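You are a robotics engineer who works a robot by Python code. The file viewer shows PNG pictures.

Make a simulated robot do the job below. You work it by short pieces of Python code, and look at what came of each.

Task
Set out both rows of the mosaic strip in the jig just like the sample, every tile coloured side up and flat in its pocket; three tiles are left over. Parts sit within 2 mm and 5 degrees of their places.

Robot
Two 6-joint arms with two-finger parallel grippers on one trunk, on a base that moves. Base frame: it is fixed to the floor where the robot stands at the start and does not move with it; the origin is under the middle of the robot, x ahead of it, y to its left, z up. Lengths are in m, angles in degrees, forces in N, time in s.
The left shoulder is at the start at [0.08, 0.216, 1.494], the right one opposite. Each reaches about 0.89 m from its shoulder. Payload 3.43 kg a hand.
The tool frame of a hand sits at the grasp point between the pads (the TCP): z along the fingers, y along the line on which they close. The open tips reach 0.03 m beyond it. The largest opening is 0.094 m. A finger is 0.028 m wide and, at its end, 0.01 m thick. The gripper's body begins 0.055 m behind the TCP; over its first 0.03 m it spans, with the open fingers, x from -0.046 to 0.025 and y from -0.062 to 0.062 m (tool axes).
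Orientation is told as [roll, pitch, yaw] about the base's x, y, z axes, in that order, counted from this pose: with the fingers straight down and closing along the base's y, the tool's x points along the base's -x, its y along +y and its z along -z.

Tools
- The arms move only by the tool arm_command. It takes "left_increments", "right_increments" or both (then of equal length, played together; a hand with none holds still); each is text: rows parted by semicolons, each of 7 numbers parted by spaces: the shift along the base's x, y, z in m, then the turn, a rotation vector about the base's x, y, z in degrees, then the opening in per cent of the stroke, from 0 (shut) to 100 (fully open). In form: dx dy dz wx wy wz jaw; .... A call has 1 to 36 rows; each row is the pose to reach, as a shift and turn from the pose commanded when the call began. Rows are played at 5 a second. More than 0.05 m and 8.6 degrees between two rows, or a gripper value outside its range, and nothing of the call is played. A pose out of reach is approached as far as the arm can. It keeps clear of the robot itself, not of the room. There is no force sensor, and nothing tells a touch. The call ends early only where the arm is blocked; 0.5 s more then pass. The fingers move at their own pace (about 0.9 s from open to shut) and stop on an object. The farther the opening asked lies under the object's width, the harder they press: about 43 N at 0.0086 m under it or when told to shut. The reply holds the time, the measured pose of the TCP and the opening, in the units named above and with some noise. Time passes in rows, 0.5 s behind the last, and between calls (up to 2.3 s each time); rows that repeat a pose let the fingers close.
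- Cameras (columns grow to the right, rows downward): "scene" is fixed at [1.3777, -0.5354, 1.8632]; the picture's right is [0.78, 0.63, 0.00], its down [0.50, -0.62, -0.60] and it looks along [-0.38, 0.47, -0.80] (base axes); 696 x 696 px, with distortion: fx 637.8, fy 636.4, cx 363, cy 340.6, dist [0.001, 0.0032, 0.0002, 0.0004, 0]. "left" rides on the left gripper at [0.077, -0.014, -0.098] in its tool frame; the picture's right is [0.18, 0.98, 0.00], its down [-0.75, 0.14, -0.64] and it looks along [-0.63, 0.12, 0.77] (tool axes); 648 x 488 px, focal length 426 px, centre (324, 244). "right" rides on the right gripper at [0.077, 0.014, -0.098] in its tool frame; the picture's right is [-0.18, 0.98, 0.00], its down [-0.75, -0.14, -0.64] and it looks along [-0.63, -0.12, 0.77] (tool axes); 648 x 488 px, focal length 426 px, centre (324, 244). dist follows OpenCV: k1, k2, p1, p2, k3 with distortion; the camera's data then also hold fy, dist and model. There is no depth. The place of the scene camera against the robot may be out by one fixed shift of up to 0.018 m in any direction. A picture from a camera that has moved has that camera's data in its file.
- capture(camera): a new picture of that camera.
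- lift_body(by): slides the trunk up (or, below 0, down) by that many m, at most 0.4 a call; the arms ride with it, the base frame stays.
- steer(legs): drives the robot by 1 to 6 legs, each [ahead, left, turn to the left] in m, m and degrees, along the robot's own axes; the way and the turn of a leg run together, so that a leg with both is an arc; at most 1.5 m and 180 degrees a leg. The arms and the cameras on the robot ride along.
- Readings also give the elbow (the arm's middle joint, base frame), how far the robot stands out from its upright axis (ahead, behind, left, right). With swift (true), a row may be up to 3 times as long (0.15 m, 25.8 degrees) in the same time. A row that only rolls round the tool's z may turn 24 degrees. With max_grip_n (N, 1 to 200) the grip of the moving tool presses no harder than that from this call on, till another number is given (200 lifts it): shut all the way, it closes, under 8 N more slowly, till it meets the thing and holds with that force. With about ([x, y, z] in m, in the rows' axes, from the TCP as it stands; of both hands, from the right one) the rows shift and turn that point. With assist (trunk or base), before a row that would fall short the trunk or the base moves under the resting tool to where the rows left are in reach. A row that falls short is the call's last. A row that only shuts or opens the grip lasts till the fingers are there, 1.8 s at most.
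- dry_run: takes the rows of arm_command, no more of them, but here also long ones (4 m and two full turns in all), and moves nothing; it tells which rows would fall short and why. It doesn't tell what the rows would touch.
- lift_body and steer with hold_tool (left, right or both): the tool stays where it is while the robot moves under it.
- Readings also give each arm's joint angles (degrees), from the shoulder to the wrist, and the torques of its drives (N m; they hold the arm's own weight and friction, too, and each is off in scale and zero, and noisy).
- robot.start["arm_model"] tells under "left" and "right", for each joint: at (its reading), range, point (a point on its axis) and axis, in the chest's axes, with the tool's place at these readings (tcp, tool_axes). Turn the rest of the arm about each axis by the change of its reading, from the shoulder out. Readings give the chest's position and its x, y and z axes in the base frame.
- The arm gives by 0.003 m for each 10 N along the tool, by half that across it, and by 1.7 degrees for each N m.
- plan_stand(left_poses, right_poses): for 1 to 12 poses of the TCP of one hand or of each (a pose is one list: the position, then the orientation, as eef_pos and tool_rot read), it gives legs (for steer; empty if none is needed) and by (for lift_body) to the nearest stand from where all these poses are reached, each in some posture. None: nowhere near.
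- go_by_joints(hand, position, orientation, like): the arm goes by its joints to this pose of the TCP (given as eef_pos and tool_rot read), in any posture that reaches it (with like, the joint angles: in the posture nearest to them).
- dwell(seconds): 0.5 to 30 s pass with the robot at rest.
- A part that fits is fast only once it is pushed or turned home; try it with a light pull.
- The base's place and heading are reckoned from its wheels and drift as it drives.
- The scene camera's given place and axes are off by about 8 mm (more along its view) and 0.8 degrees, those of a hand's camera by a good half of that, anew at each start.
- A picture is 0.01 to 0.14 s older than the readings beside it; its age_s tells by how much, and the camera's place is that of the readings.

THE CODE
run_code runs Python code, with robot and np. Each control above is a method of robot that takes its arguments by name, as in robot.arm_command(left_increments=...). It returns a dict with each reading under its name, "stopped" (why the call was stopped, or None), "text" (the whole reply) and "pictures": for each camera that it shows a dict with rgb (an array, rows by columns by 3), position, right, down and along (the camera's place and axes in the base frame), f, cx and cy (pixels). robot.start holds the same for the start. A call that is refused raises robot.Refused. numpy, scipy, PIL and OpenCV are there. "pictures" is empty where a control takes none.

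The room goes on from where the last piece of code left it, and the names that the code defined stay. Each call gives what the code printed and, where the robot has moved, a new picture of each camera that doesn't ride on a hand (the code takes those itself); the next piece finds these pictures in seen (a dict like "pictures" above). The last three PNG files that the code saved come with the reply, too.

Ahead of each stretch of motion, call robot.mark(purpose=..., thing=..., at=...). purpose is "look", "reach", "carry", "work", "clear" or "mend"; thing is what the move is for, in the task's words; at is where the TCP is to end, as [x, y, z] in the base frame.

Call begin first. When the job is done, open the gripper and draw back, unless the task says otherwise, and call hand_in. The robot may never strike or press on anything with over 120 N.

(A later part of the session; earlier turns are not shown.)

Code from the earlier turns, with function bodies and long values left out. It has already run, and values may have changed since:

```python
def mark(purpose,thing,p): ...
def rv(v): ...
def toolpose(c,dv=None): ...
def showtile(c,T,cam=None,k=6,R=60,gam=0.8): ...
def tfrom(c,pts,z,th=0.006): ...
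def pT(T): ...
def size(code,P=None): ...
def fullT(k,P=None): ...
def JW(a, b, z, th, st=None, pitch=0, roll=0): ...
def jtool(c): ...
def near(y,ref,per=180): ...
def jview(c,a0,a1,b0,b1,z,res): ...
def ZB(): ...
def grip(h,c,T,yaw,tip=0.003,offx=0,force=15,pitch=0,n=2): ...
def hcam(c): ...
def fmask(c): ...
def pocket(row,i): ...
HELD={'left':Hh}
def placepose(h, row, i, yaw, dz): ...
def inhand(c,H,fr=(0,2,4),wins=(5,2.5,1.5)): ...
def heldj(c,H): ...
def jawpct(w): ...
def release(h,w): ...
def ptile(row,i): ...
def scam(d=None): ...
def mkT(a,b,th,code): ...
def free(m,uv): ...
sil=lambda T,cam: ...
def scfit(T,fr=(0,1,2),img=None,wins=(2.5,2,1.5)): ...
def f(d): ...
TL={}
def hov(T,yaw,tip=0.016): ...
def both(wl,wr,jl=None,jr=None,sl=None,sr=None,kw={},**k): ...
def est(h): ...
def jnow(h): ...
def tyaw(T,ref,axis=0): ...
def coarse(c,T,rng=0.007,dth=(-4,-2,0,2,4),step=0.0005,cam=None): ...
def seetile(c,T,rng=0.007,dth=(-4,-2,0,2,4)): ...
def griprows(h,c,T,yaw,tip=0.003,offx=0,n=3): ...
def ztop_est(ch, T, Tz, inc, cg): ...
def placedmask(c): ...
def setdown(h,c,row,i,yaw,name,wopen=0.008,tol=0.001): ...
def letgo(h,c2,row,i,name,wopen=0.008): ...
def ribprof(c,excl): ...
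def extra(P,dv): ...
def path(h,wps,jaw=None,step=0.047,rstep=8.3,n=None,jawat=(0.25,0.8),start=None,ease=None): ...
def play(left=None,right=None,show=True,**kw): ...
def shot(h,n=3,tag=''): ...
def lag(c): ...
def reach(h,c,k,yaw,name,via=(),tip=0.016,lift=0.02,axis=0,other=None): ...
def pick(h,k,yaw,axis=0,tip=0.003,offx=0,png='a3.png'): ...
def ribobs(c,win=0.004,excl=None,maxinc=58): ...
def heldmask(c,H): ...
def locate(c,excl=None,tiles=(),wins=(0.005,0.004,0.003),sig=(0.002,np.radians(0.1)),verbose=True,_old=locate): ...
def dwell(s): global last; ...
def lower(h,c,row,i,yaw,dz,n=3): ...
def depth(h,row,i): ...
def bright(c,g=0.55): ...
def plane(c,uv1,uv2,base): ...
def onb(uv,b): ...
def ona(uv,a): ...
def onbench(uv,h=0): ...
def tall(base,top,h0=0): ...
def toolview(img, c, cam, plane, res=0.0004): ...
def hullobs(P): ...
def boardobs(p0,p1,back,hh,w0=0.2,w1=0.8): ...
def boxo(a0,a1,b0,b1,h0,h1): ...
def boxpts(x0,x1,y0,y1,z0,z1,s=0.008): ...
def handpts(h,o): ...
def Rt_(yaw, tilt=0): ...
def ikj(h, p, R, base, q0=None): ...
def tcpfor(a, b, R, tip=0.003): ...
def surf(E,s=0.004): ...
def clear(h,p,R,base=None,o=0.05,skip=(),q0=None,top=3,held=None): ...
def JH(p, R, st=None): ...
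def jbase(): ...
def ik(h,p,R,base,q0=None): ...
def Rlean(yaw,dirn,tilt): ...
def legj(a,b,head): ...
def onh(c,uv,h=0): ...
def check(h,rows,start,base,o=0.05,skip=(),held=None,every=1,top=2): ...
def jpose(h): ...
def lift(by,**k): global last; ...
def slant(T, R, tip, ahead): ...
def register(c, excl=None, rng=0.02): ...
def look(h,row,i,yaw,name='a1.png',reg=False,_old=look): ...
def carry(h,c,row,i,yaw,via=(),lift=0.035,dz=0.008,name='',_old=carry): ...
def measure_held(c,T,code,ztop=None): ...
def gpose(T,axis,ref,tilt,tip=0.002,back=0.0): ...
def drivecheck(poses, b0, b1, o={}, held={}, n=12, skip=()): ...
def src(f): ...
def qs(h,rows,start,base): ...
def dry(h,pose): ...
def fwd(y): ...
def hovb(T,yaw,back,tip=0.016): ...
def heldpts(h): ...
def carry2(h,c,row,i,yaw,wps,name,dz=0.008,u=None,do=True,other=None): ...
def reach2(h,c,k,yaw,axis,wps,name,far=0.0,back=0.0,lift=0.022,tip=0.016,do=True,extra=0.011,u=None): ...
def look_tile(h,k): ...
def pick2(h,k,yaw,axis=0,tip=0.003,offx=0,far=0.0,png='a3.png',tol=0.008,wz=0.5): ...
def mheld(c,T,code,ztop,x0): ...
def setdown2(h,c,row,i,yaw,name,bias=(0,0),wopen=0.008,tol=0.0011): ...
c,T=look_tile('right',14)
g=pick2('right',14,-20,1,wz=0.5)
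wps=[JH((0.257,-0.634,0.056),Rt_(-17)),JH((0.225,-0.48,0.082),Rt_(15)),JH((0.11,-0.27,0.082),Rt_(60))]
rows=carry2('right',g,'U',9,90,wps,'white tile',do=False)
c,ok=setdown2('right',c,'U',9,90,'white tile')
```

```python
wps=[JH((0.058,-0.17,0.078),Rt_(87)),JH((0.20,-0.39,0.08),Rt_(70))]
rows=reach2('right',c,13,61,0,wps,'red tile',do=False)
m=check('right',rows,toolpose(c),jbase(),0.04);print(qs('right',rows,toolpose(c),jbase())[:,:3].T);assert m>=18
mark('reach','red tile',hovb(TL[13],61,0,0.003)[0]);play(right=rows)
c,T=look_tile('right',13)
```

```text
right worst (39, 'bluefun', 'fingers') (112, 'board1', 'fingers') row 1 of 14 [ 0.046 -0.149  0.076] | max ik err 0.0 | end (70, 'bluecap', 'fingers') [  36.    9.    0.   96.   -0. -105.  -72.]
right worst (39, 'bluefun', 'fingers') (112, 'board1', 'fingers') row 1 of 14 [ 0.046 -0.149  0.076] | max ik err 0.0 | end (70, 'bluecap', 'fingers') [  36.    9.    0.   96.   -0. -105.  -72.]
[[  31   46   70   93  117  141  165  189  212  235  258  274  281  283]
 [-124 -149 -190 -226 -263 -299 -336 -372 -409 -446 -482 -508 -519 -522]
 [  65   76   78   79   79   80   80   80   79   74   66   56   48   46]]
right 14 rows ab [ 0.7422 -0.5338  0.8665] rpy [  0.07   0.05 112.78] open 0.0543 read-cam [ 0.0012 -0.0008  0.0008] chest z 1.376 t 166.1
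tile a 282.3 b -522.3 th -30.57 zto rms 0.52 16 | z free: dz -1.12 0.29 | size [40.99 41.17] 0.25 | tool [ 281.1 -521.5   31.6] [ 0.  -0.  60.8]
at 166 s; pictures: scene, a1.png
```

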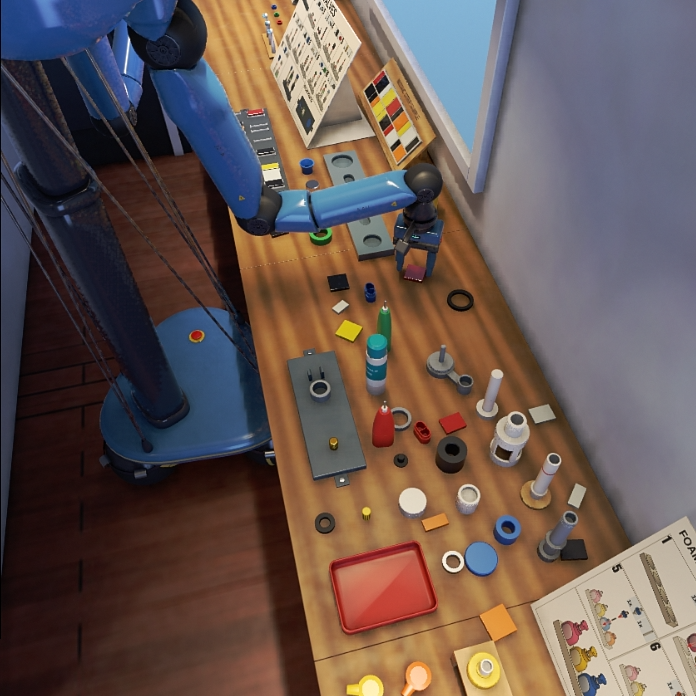

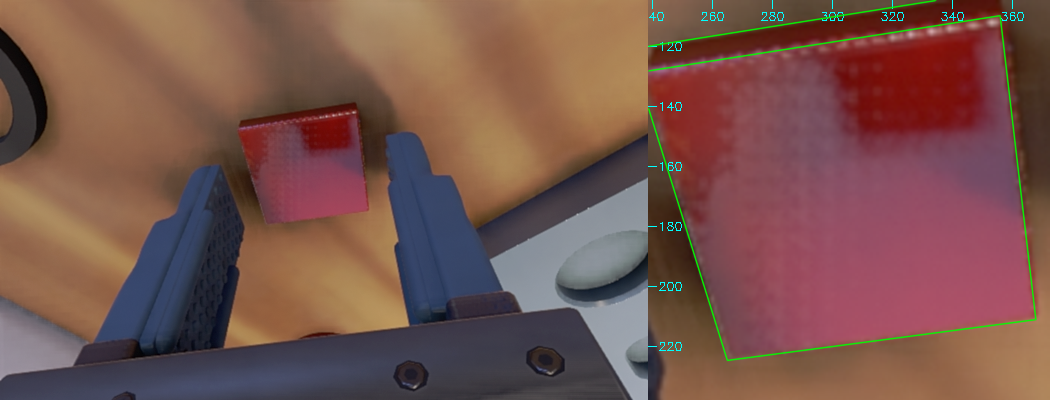

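```python
TL[13]=T.copy()
g=pick2('right',13,60,0,wz=0.5)
wps=[JH((0.279,-0.516,0.057),Rt_(60)),JH((0.19,-0.35,0.082),Rt_(68)),JH((0.085,-0.12,0.081),Rt_(83))]
rows=carry2('right',g,'U',5,90,wps,'red tile',do=False);print(len(rows));print(qs('right',rows,toolpose(g),jbase())[:,:3].T)
```

```text
tile a 282.3 b -522.3 th -30.56 zto rms 0.53 16 | z free: dz -1.11 0.3 | size [40.99 41.18] 0.25 | tool [ 281.1 -521.5   31.6] [ 0.  -0.  60.8]
right inc [ 0.0014  0.0007 -0.0137  0.0092 -0.0322 -1.3797 55.7748]
right 4 rows ab [ 0.7442 -0.5352  0.8534] rpy [ -0.3   -0.03 111.65] open 0.0412 read-cam [ 0.0003  0.0008 -0.0009] chest z 1.376 t 168.6
tool z 17.91 17.62
[(np.float64(-3.0), 0, nan), (np.float64(-1.24), 1, 0.0), (np.float64(0.42), 10, 0.2), (np.float64(0.42), 10, 0.2), (np.float64(3.48), 7, 0.52)]
held a 0.4 b 0.0 th -0.12 ztop -25.63 size 41.44 x 41.44 x 7.36 rms 0.2 10 | free width 41.58 0.1 x 0.44 th -0.14 | tip over bottom 2.99
right worst (24, 'bluefun', 'held') (92, 'board1', 'held') row 11 of 18 [ 0.093 -0.139  0.081] | max ik err 0.0 | end (80, 'board1', 'fingers') [ -46.   21.    0.   81.    0. -102.  -18.]
18
[[ 281  271  254  234  212  192  175  158  141  125  109   93   78   62   48   37   33   31]
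 [-518 -504 -474 -436 -394 -355 -319 -284 -248 -211 -175 -139 -102  -65  -29   -3    8   11]
 [  53   64   72   78   81   82   82   82   82   82   81   81   81   78   73   65   58   56]]
at 169 s; pictures: scene, a3.png
```

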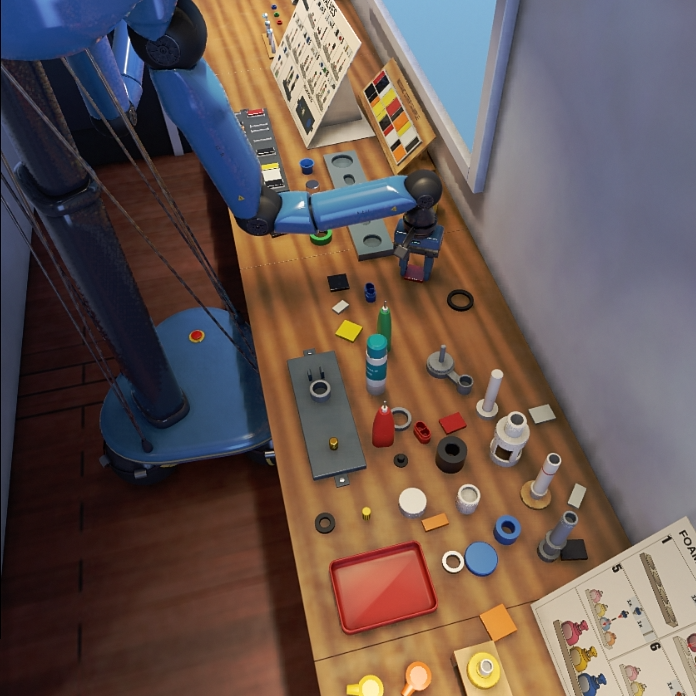

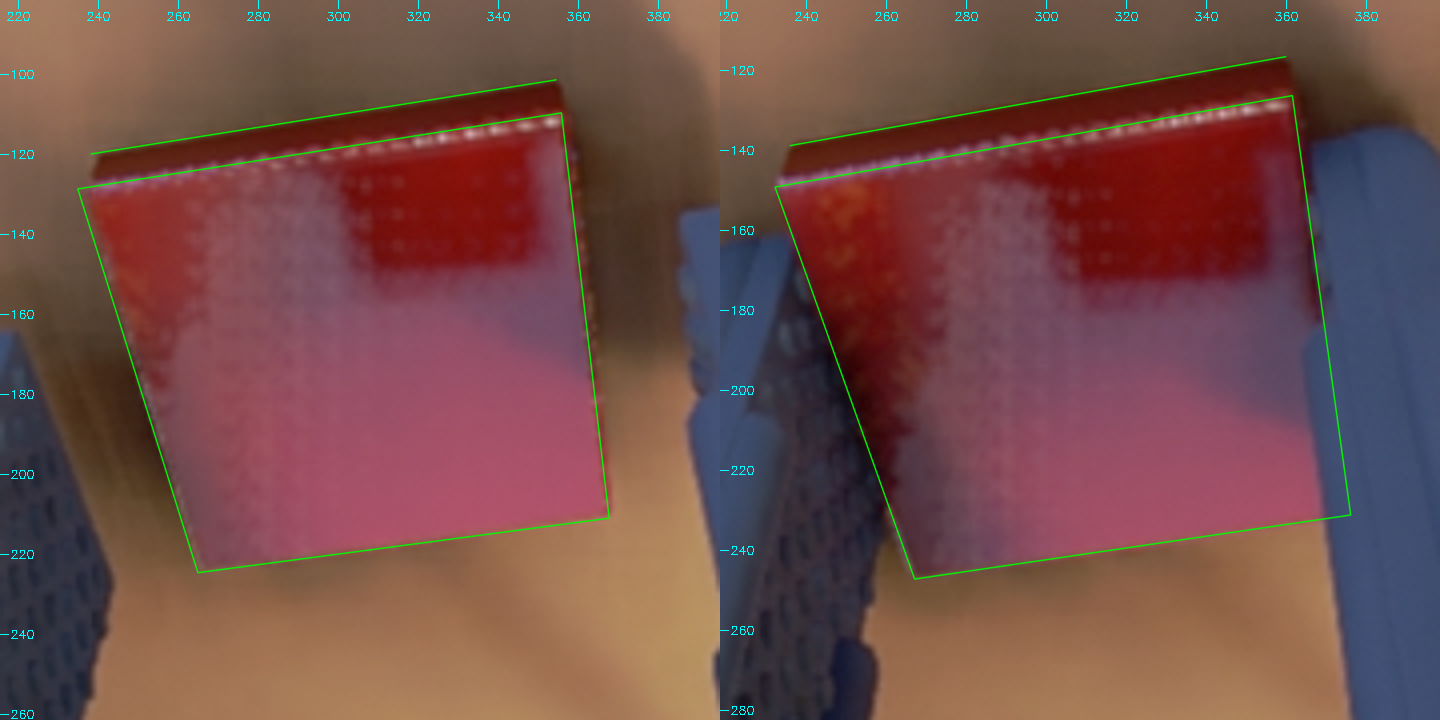

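```python
mark('carry','red tile',placepose('right','U',5,90,-0.003)[0]);play(right=rows)
c=look('right','U',5,90)
```

```text
right 18 rows ab [0.5036 0.003  0.876 ] rpy [  0.21   0.2  141.54] open 0.0412 read-cam [ 0.0008 -0.0006  0.0013] chest z 1.376 t 172.5
locate 88 n 7 12 rms 0.14 dv [ 0.54  0.01  0.02 -0.11  1.19  1.75] sd [0.08 0.06 0.11] tool [32.43 10.42 41.34] [ 0.2   0.12 89.66]
in hand now dx 0.03 dth -0.28 rms 0.33 n 10 | bottom off centre [ 0.82 -0.46] z 8.35 yaw -0.27
at 172 s; pictures: scene, a1.png
```

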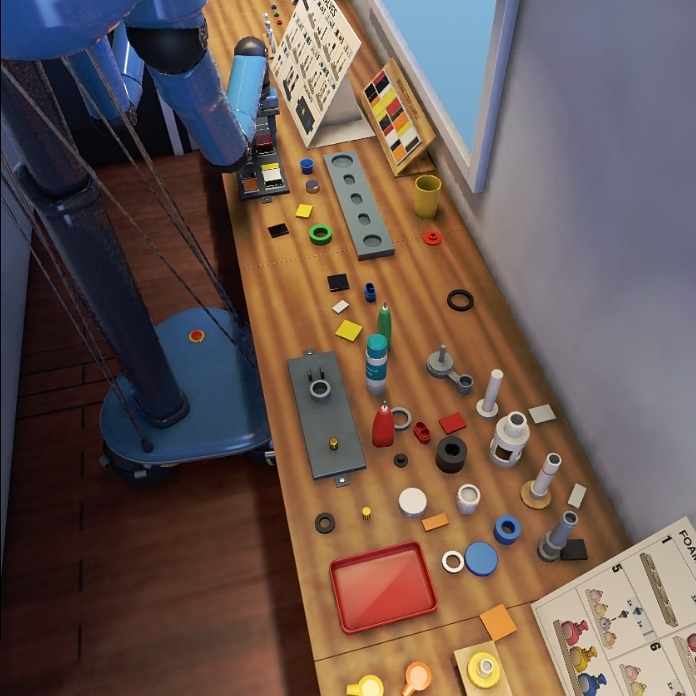

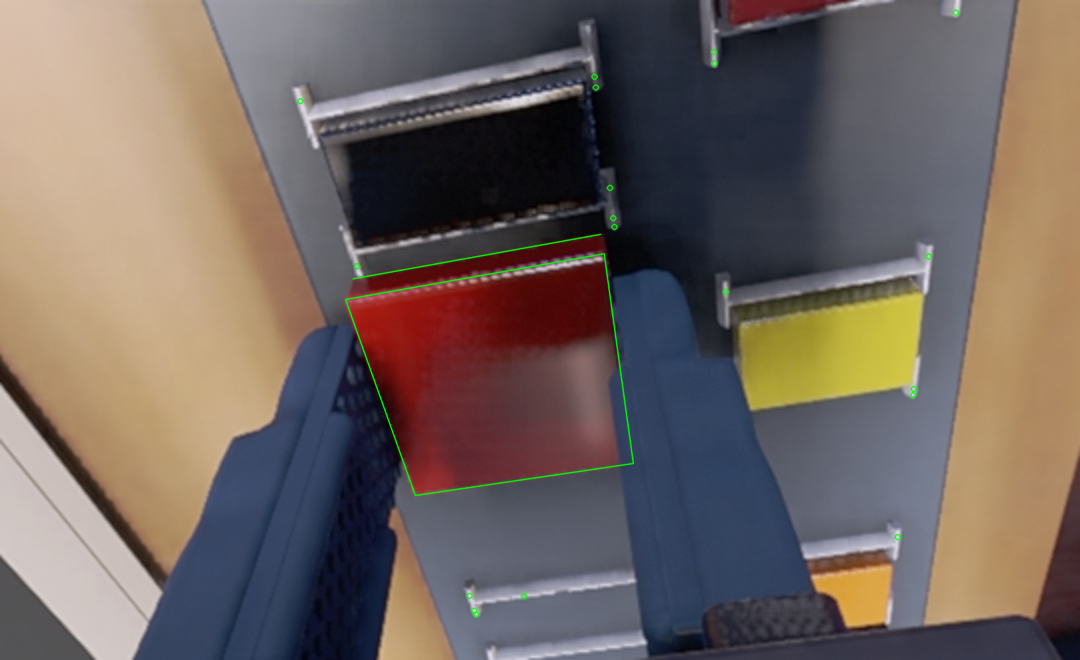

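```python
c,ok=setdown2('right',c,'U',5,90,'red tile',bias=(0.2,0.2))
```

```text
inc [-0.0009 -0.0005 -0.0113  0.2321 -0.0281  0.2683  0.    ]
right 3 rows ab [0.5023 0.0033 0.8643] rpy [  0.28   0.06 142.05] open 0.0412 read-cam [ 0.0013 -0.0003  0.0021] chest z 1.376 t 173.5
locate 89 n 10 12 rms 0.19 dv [ 0.25  0.31 -0.05 -2.06  1.25  1.53] sd [0.06 0.05 0.09] tool [31.41 10.92 30.  ] [ 0.36  0.05 90.16]
in hand now dx 0.12 dth -0.49 rms 0.20 n 10 | bottom off centre [-0.3   0.07] z -2.99 yaw 0.23
right 1 rows ab [0.5024 0.0036 0.8646] rpy [  0.28   0.07 142.05] open 0.0491 read-cam [ 0.0013 -0.0004  0.0021] chest z 1.376 t 174.2
locate 90 n 10 12 rms 0.14 dv [ 0.22  0.26 -0.1  -1.41  0.82  1.61] sd [0.06 0.05 0.08] tool [31.43 11.22 30.24] [ 0.32  0.06 90.16]
set: off [-0.45 -0.08] -1.04 rms 0.6 7
at 174 s; pictures: scene, a1.png, a2.png
```

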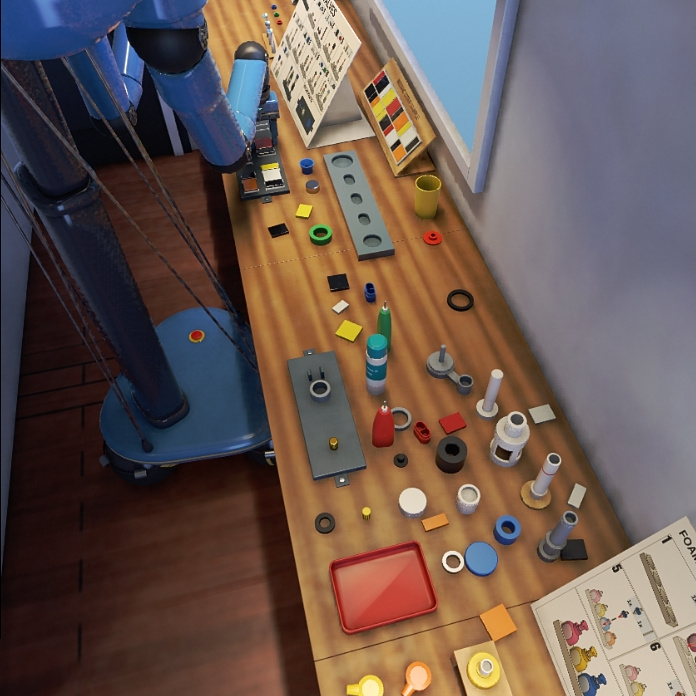

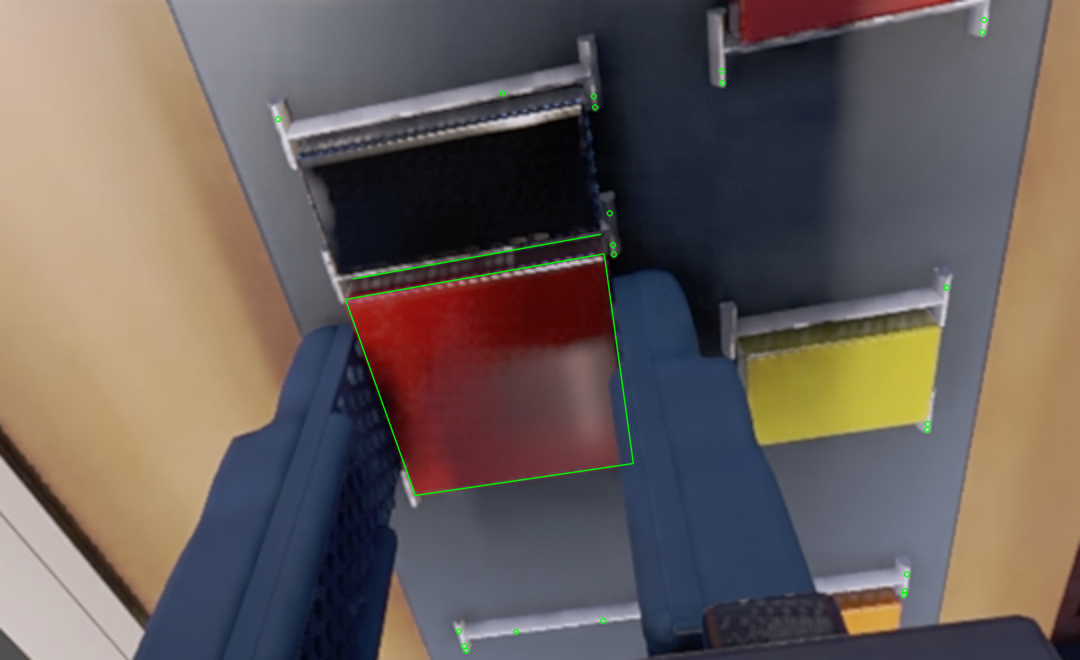

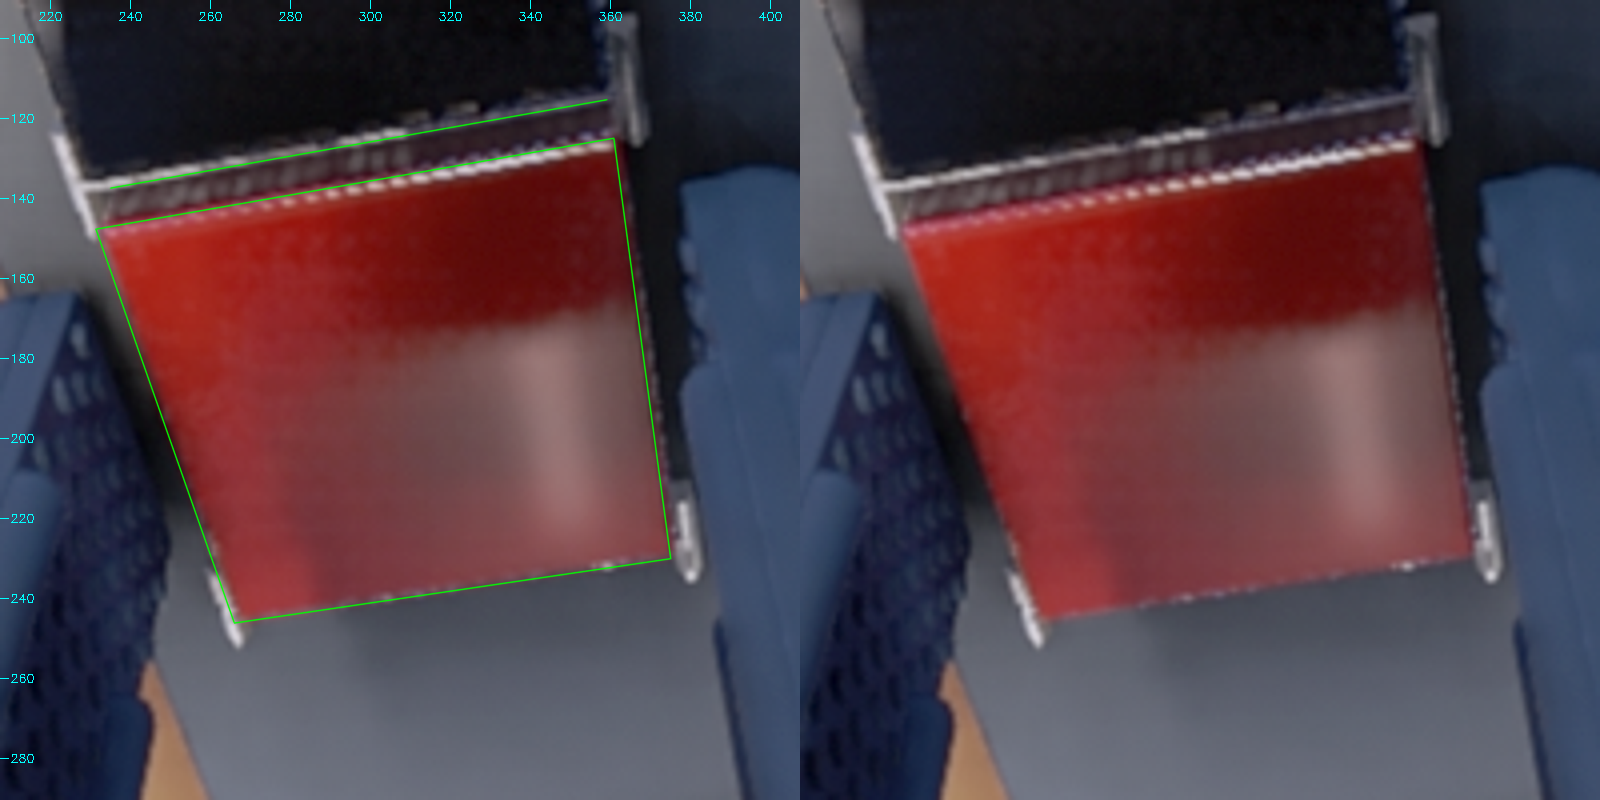

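```python
wps=[JH((0.04,-0.05,0.076),Rt_(86))]
rows=reach2('right',c,4,64,1,wps,'yellow tile',do=False)
m=check('right',rows,toolpose(c),jbase(),0.04);print(qs('right',rows,toolpose(c),jbase())[:,:3].T);assert m>=18
mark('reach','yellow tile',hovb(TL[4],64,0,0.003)[0]);play(right=rows)
c,T=look_tile('right',4)
```

```text
right worst (28, 'bluefun', 'fingers') (105, 'board1', 'body') row 4 of 10 [ 0.058 -0.14   0.073] | max ik err 0.0 | end (119, 'bluefun', 'box') [ -17.  -12.    0.  119.    0. -107.  -22.]
right worst (28, 'bluefun', 'fingers') (105, 'board1', 'body') row 4 of 10 [ 0.058 -0.14   0.073] | max ik err 0.0 | end (119, 'bluefun', 'box') [ -17.  -12.    0.  119.    0. -107.  -22.]
[[  31   34   42   50   58   68   76   82   85   85]
 [  11  -11  -59 -100 -140 -180 -219 -246 -258 -261]
 [  66   74   76   75   73   69   64   56   48   46]]
right 10 rows ab [ 0.5499 -0.2707  0.8635] rpy [ -0.06   0.01 115.87] open 0.0422 read-cam [ 0.0012 -0.0006  0.0003] chest z 1.376 t 176.6
tile a 84.0 b -261.7 th 62.69 ztop  rms 0.39 16 | z free: dz 0.22 0.37 | size [41.37 31.68] 0.3 | tool [  83.8 -262.1   28.3] [-0.1 -0.  63.9]
at 177 s; pictures: scene, a1.png
```

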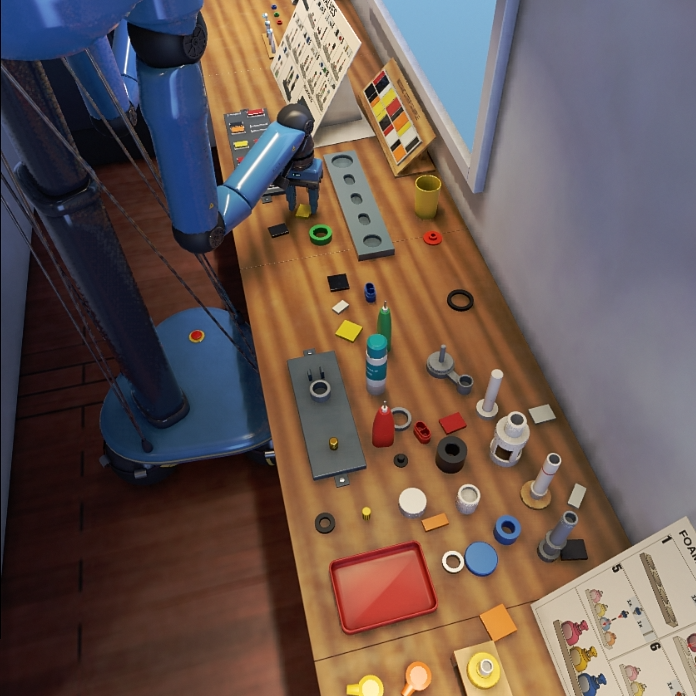

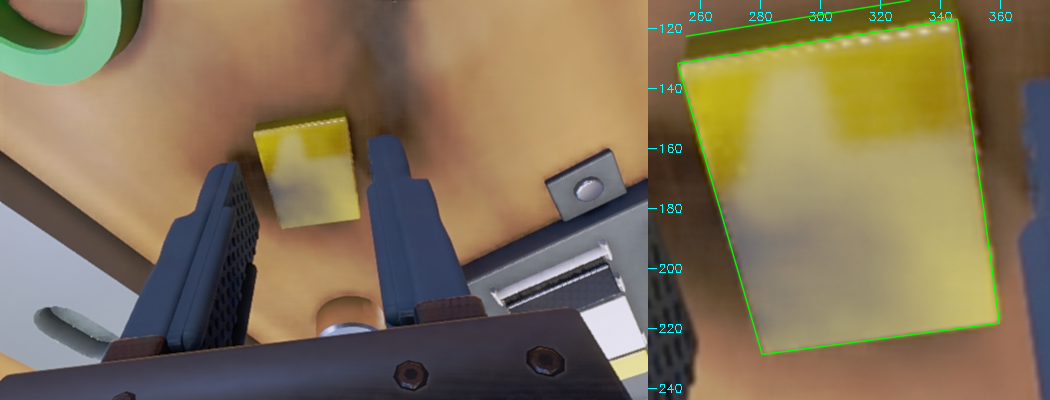

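```python
TL[4]=T.copy()
g=pick2('right',4,63,1,wz=0.5)
wps=[JH((0.082,-0.254,0.058),Rt_(64)),JH((0.035,-0.13,0.076),Rt_(76))]
rows=carry2('right',g,'L',4,90,wps,'yellow tile',do=False);print(len(rows));print(qs('right',rows,toolpose(g),jbase())[:,:3].T)
```

```text
tile a 84.0 b -261.7 th 62.76 ztop  rms 0.48 16 | z free: dz 0.34 0.43 | size [41.41 31.68] 0.42 | tool [  83.8 -262.1   28.3] [-0.1 -0.  63.9]
right inc [-0.0001  0.0003 -0.0096 -0.0777  0.0651 -1.1314 45.1174]
right 4 rows ab [ 0.5497 -0.271   0.8544] rpy [ -0.17   0.03 114.63] open 0.0314 read-cam [ 0.0001  0.0001 -0.0002] chest z 1.376 t 179.0
tool z 18.63 18.9
[(np.float64(-1.29), 4, 0.47), (np.float64(0.04), 9, 0.48), (np.float64(0.04), 9, 0.48), (np.float64(0.04), 9, 0.48), (np.float64(3.07), 7, 0.49)]
held a 0.0 b 0.0 th -0.37 ztop -25.90 size 41.44 x 31.44 x 7.36 rms 0.48 9 | free width 41.04 0.07 x -0.07 th -0.09 | tip over bottom 3.27
right worst (49, 'bluefun', 'fingers') (110, 'board1', 'held') row 3 of 11 [ 0.042 -0.149  0.076] | max ik err 0.0 | end (130, 'wedge1', 'fingers') [-54.  26.   0.  73.   0. -99. -10.]
11
[[  83   76   60   42   27   14    1  -12  -21  -26  -26]
 [-256 -236 -195 -149 -108  -68  -27   13   41   53   56]
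 [  55   65   72   76   76   75   74   72   66   58   57]]
at 179 s; pictures: scene, a3.png
```

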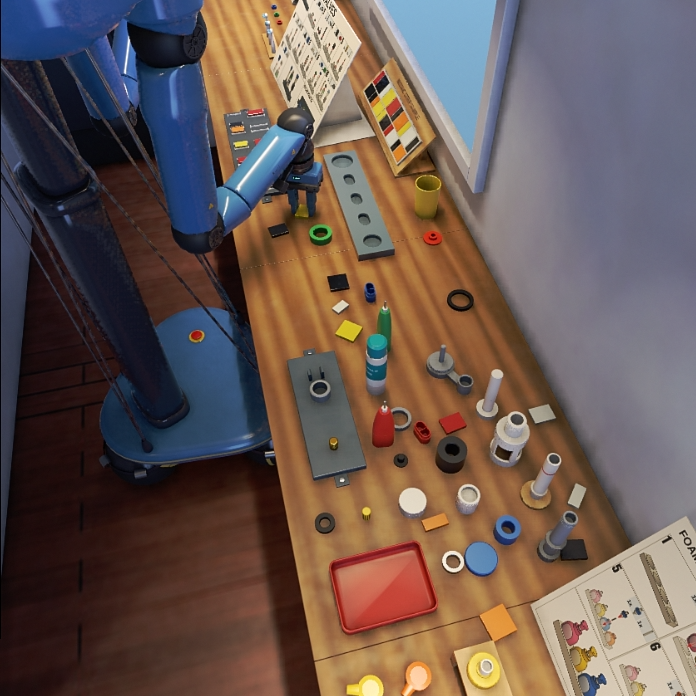

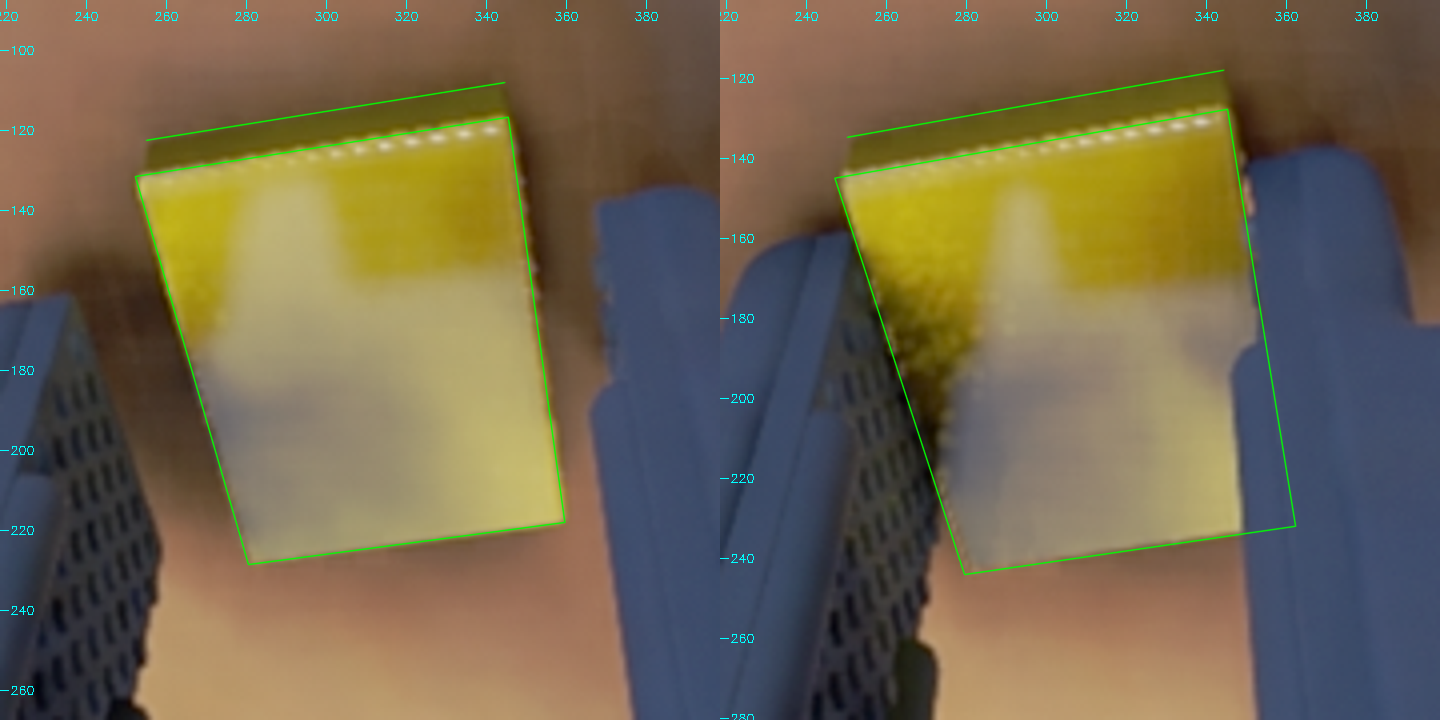

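```python
mark('carry','yellow tile',placepose('right','L',4,90,-0.003)[0]);play(right=rows)
c=look('right','L',4,90)
```

```text
right 11 rows ab [0.4456 0.0474 0.8775] rpy [ -0.09   0.18 141.5 ] open 0.0314 read-cam [-0.0001  0.0019  0.0006] chest z 1.376 t 181.4
locate 94 n 9 9 rms 0.24 dv [-0.38 -0.34  0.13 -0.6  -1.41  1.18] sd [0.08 0.08 0.15] tool [-26.63  55.32  42.56] [-0.16  0.24 89.58]
in hand now dx -0.07 dth 0.14 rms 0.37 n 9 | bottom off centre [-0.08 -0.93] z 9.29 yaw -0.45
at 181 s; pictures: scene, a1.png
```

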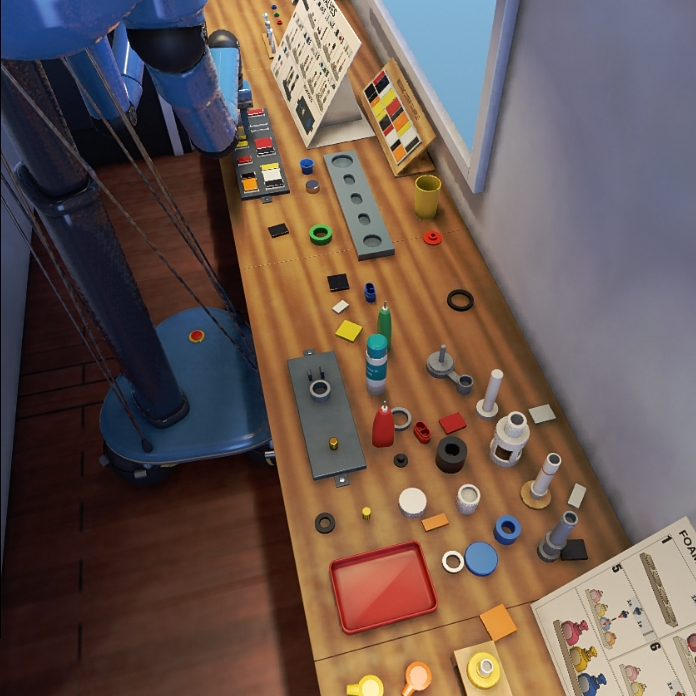

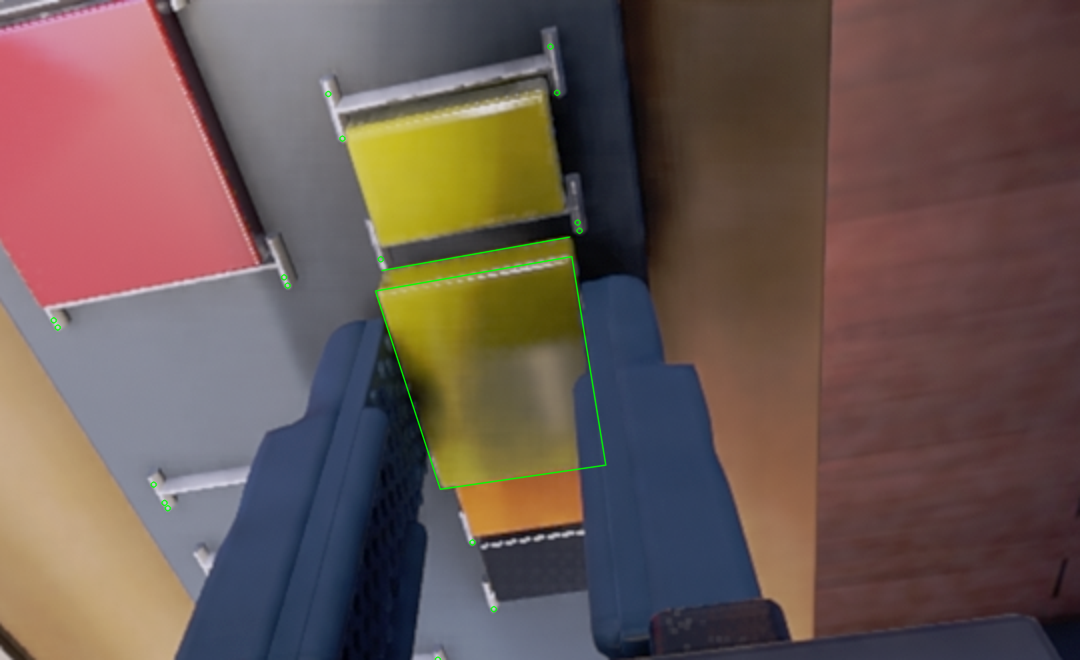

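```python
c,ok=setdown2('right',c,'L',4,90,'yellow tile',bias=(0.2,0.3))
```

```text
inc [-0.0005  0.0006 -0.0123  0.0197  0.2902  0.4445  0.    ]
right 3 rows ab [0.4462 0.0497 0.8657] rpy [  0.23  -0.21 142.28] open 0.0314 read-cam [ 0.0008 -0.0004  0.001 ] chest z 1.3751 t 182.3
locate 95 n 5 10 rms 0.1 dv [ 0.74 -0.44  0.49  0.6  -0.26  0.24] sd [0.07 0.06 0.15] tool [-26.06  55.64  31.35] [ 0.14 -0.24 90.31]
in hand now dx -0.02 dth -0.48 rms 0.22 n 10 | bottom off centre [ 0.31 -0.33] z -1.92 yaw 0.28
right 1 rows ab [0.4469 0.0506 0.8646] rpy [  0.14  -0.15 142.16] open 0.0392 read-cam [ 0.0011 -0.0007  0.0011] chest z 1.3755 t 183.3
locate 96 n 8 8 rms 0.42 dv [-0.21  0.07  0.74 -0.7  -1.76  1.62] sd [0.07 0.08 0.15] tool [-25.59  57.41  30.52] [ 0.05 -0.07 90.27]
set: off [-0.    0.39] 0.49 rms 0.05 4
at 183 s; pictures: scene, a1.png, a2.png
```

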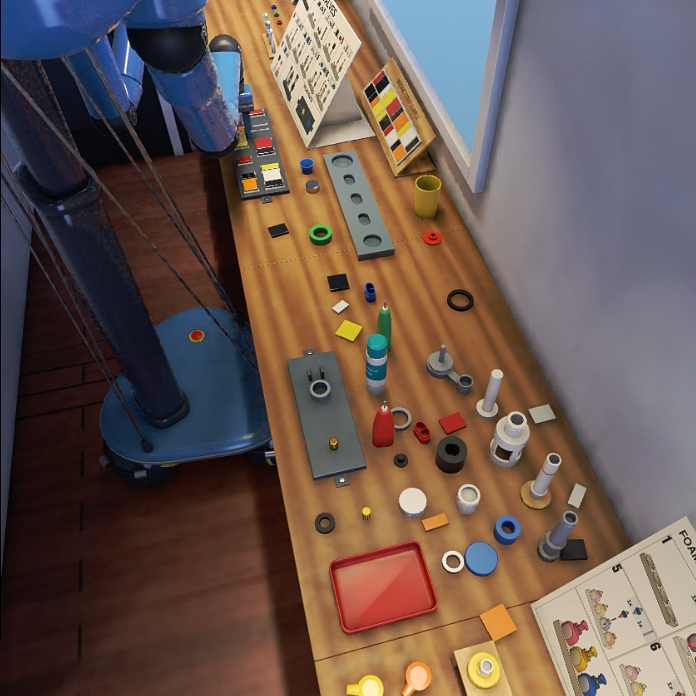

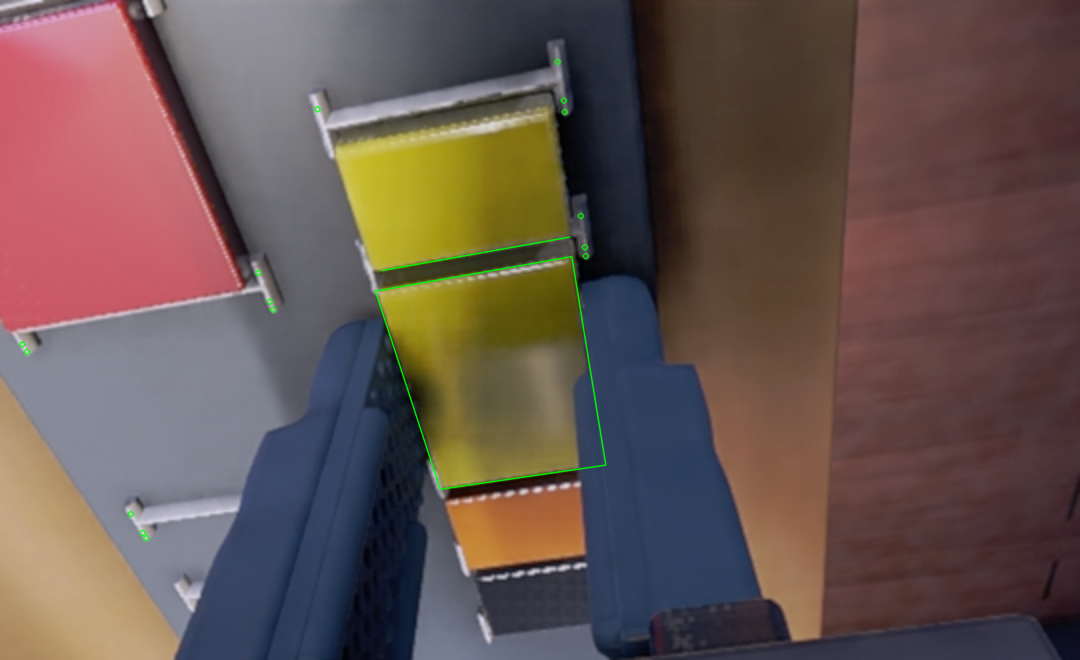

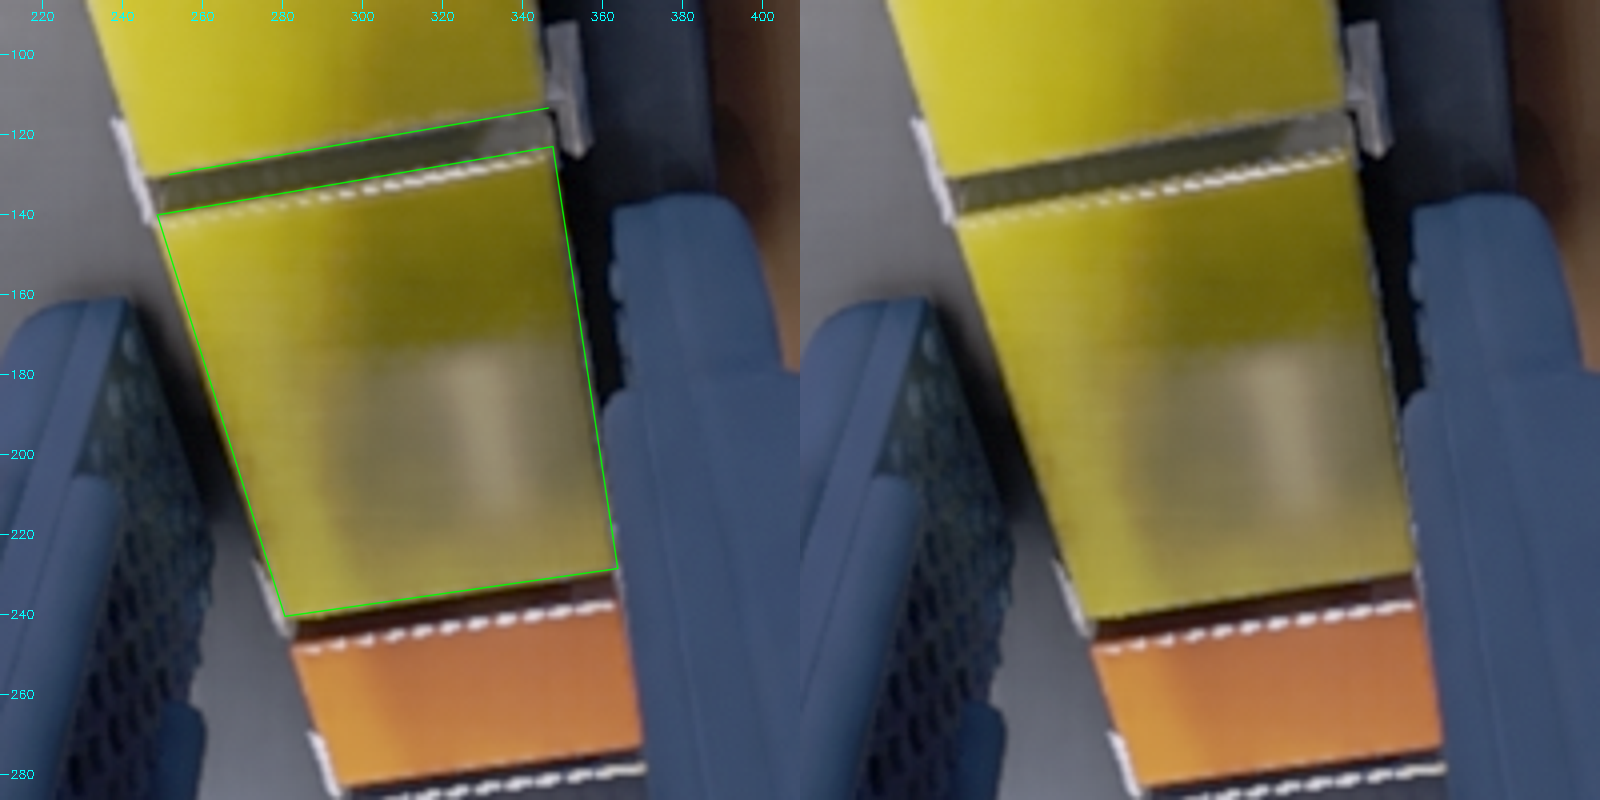

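```python
wps=[JH((-0.015,-0.02,0.076),Rt_(76))]
rows=reach2('right',c,5,9,1,wps,'black tile',do=False)
m=check('right',rows,toolpose(c),jbase(),0.04);print(qs('right',rows,toolpose(c),jbase()));assert m>=18
mark('reach','black tile',hovb(TL[5],9,0,0.003)[0]);play(right=rows)
c,T=look_tile('right',5)
```

```text
right worst (80, 'bluefun', 'fingers') (127, 'board1', 'fingers') row 5 of 15 [-0.006 -0.102  0.075] | max ik err 0.0 | end (157, 'bench', 'arm') [ -20.  -26.    0.  130.    0. -103.   37.]
right worst (80, 'bluefun', 'fingers') (127, 'board1', 'fingers') row 5 of 15 [-0.006 -0.102  0.075] | max ik err 0.0 | end (157, 'bench', 'arm') [ -20.  -26.    0.  130.    0. -103.   37.]
[[ -26   57   66  -54   26    0   75    0 -101  -11    0]
 [ -23   41   73  -53   23    0   80    0 -104   -6    0]
 [ -17   -6   76  -51   16    0   92    0 -108   -1    0]
 [ -12  -42   76  -50   11    0   99    0 -110    4    0]
 [  -9  -72   76  -48    7    0  104    0 -111    9    0]
 [  -6 -102   75  -46    3    0  109    0 -112   14    0]
 [  -3 -129   74  -44   -1    0  114    0 -112   19    0]
 [  -1 -157   73  -42   -5    0  118    0 -112   24    0]
 [   2 -184   71  -40   -9    0  121    0 -112   28    0]
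 [   4 -212   69  -37  -13    0  124    0 -111   32    0]
 [   7 -241   66  -33  -17    0  127    0 -110   35    0]
 [  10 -271   63  -28  -21    0  129    0 -108   37    0]
 [  12 -296   56  -23  -24    0  130    0 -106   37    0]
 [  13 -308   48  -21  -26    0  130    0 -104   37    0]
 [  14 -311   46  -20  -26    0  130    0 -103   37    0]]
right 15 rows ab [ 0.4816 -0.3194  0.8664] rpy [-0.04 -0.13 60.88] open 0.0425 read-cam [-0.0001  0.0006 -0.0008] chest z 1.3755 t 186.8
tile a 13.6 b -310.0 th 9.04 ztop - rms 0.5 16 | z free: dz -0.47 0.49 | size [41.05 31.67] 0.33 | tool [  16.5 -311.3   30.5] [-0.  -0.2  8.9]
at 187 s; pictures: scene, a1.png
```

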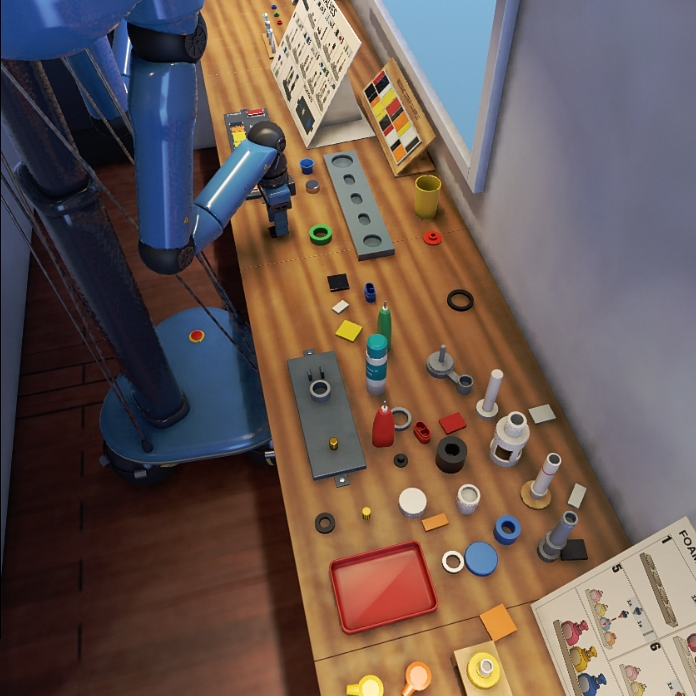

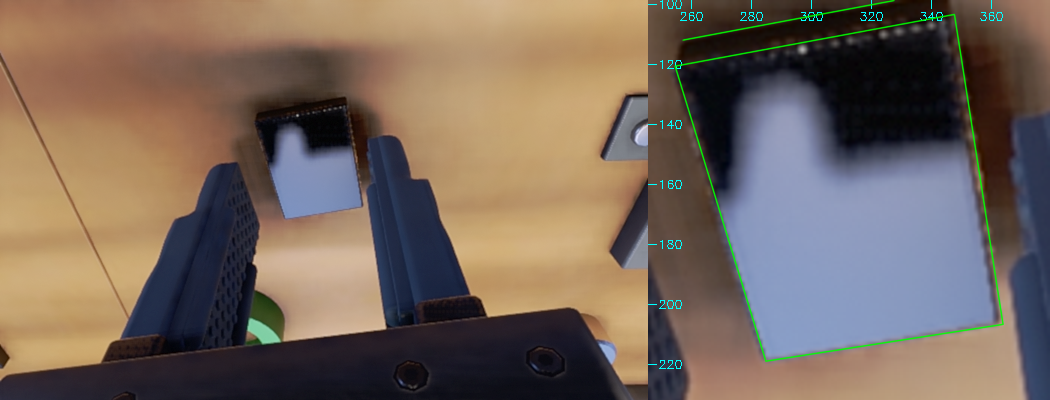

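```python
TL[5]=T.copy()
g=pick2('right',5,9,1,wz=0.4)
wps=[JH((0.013,-0.304,0.058),Rt_(12)),JH((-0.003,-0.20,0.076),Rt_(42))]
rows=carry2('right',g,'L',6,90,wps,'black tile',do=False);print(len(rows));print(qs('right',rows,toolpose(g),jbase())[:,:3].T)
```

```text
tile a 13.6 b -310.0 th 9.04 ztop - rms 0.5 16 | z free: dz -0.46 0.49 | size [41.06 31.67] 0.33 | tool [  16.5 -311.3   30.5] [-0.  -0.2  8.9]
right inc [-0.0027 -0.0014 -0.0122 -0.154   0.1058  0.0943 45.1174]
right 4 rows ab [ 0.4799 -0.3163  0.8518] rpy [-0.12 -0.09 60.88] open 0.0312 read-cam [ 0.0004 -0.0027  0.002 ] chest z 1.3755 t 189.0
tool z 18.28 17.34
[(np.float64(-2.84), 6, 0.53), (np.float64(-0.36), 9, 0.76), (np.float64(-0.36), 9, 0.76), (np.float64(2.27), 5, 0.08), (np.float64(4.15), 6, 0.61)]
held a -0.4 b 0.0 th -0.28 ztop -25.30 size 41.44 x 31.44 x 7.36 rms 0.76 9 | free width 40.81 0.05 x -0.57 th 0.17 | tip over bottom 2.67
right worst (91, 'bluefun', 'fingers') (137, 'board1', 'fingers') row 7 of 13 [-0.014 -0.117  0.075] | max ik err 0.0 | end (127, 'bluefun', 'fingers') [ -52.   15.    0.   90.    0. -105.  -12.]
13
[[  13   11    7    2   -3   -7  -10  -14  -17  -21  -24  -26  -26]
 [-305 -291 -263 -231 -200 -172 -145 -117  -88  -56  -29  -14  -11]
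 [  55   65   71   75   76   76   75   75   73   71   66   58   56]]
at 189 s; pictures: scene, a3.png
```

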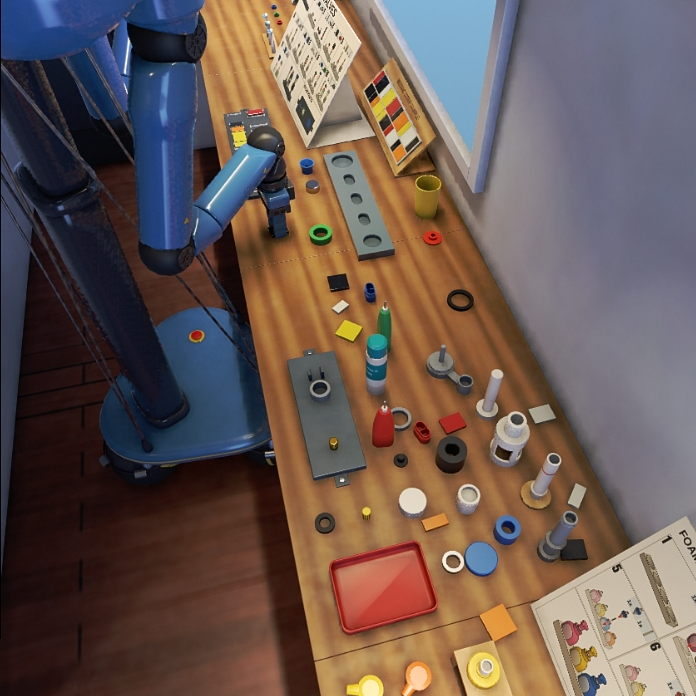

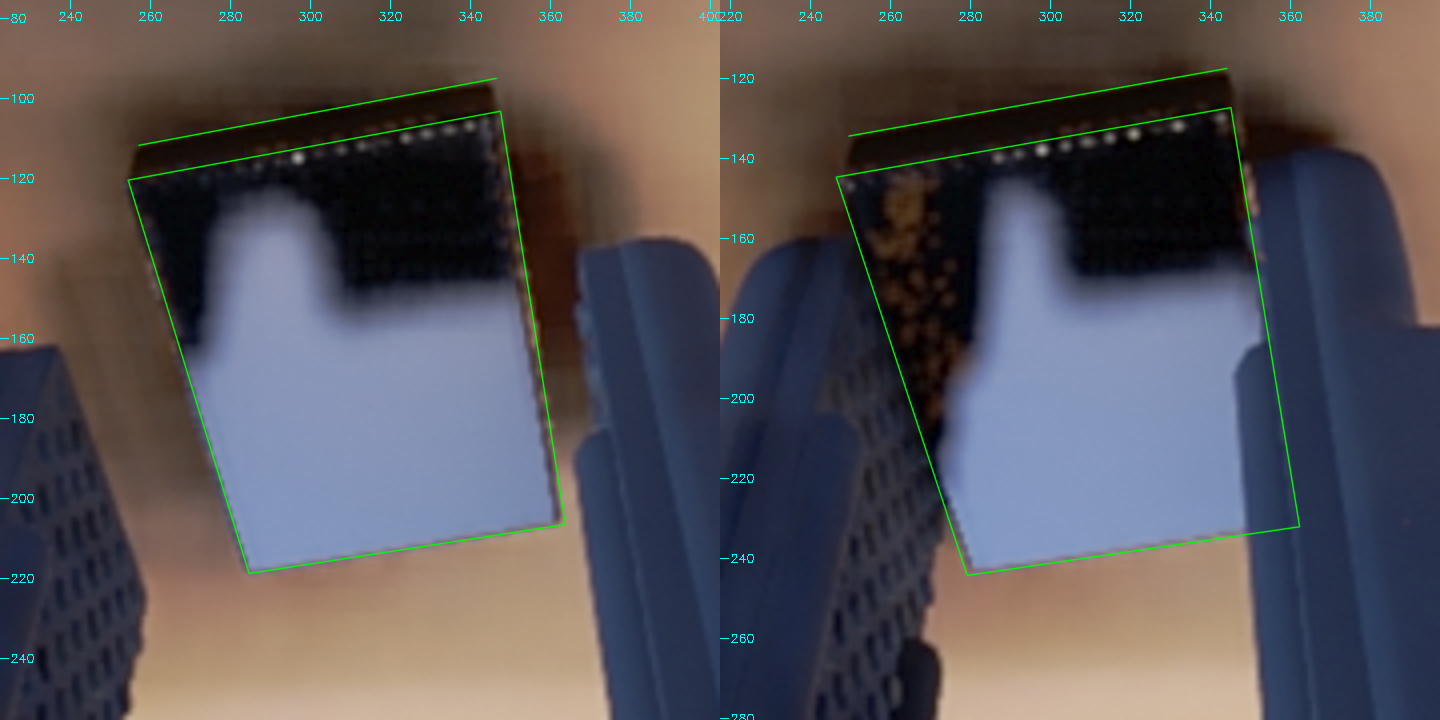

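```python
HELD['right'][2]=np.radians(0.15)
mark('carry','black tile',placepose('right','L',6,90,-0.003)[0]);play(right=rows)
c=look('right','L',6,90)
```

```text
right 13 rows ab [ 0.4413 -0.0188  0.8743] rpy [  0.26   0.29 141.94] open 0.0312 read-cam [-0.      0.0015  0.0013] chest z 1.3755 t 191.9
locate 100 n 5 8 rms 0.45 dv [-0.19  0.4   1.3  -0.77  0.09 -0.61] sd [0.09 0.11 0.22] tool [-29.03 -10.84  40.84] [ 0.24  0.28 89.92]
in hand now dx -0.05 dth 0.99 rms 0.74 n 8 | bottom off centre [-2.72 -0.14] z 8.18 yaw 0.07
at 192 s; pictures: scene, a1.png
```

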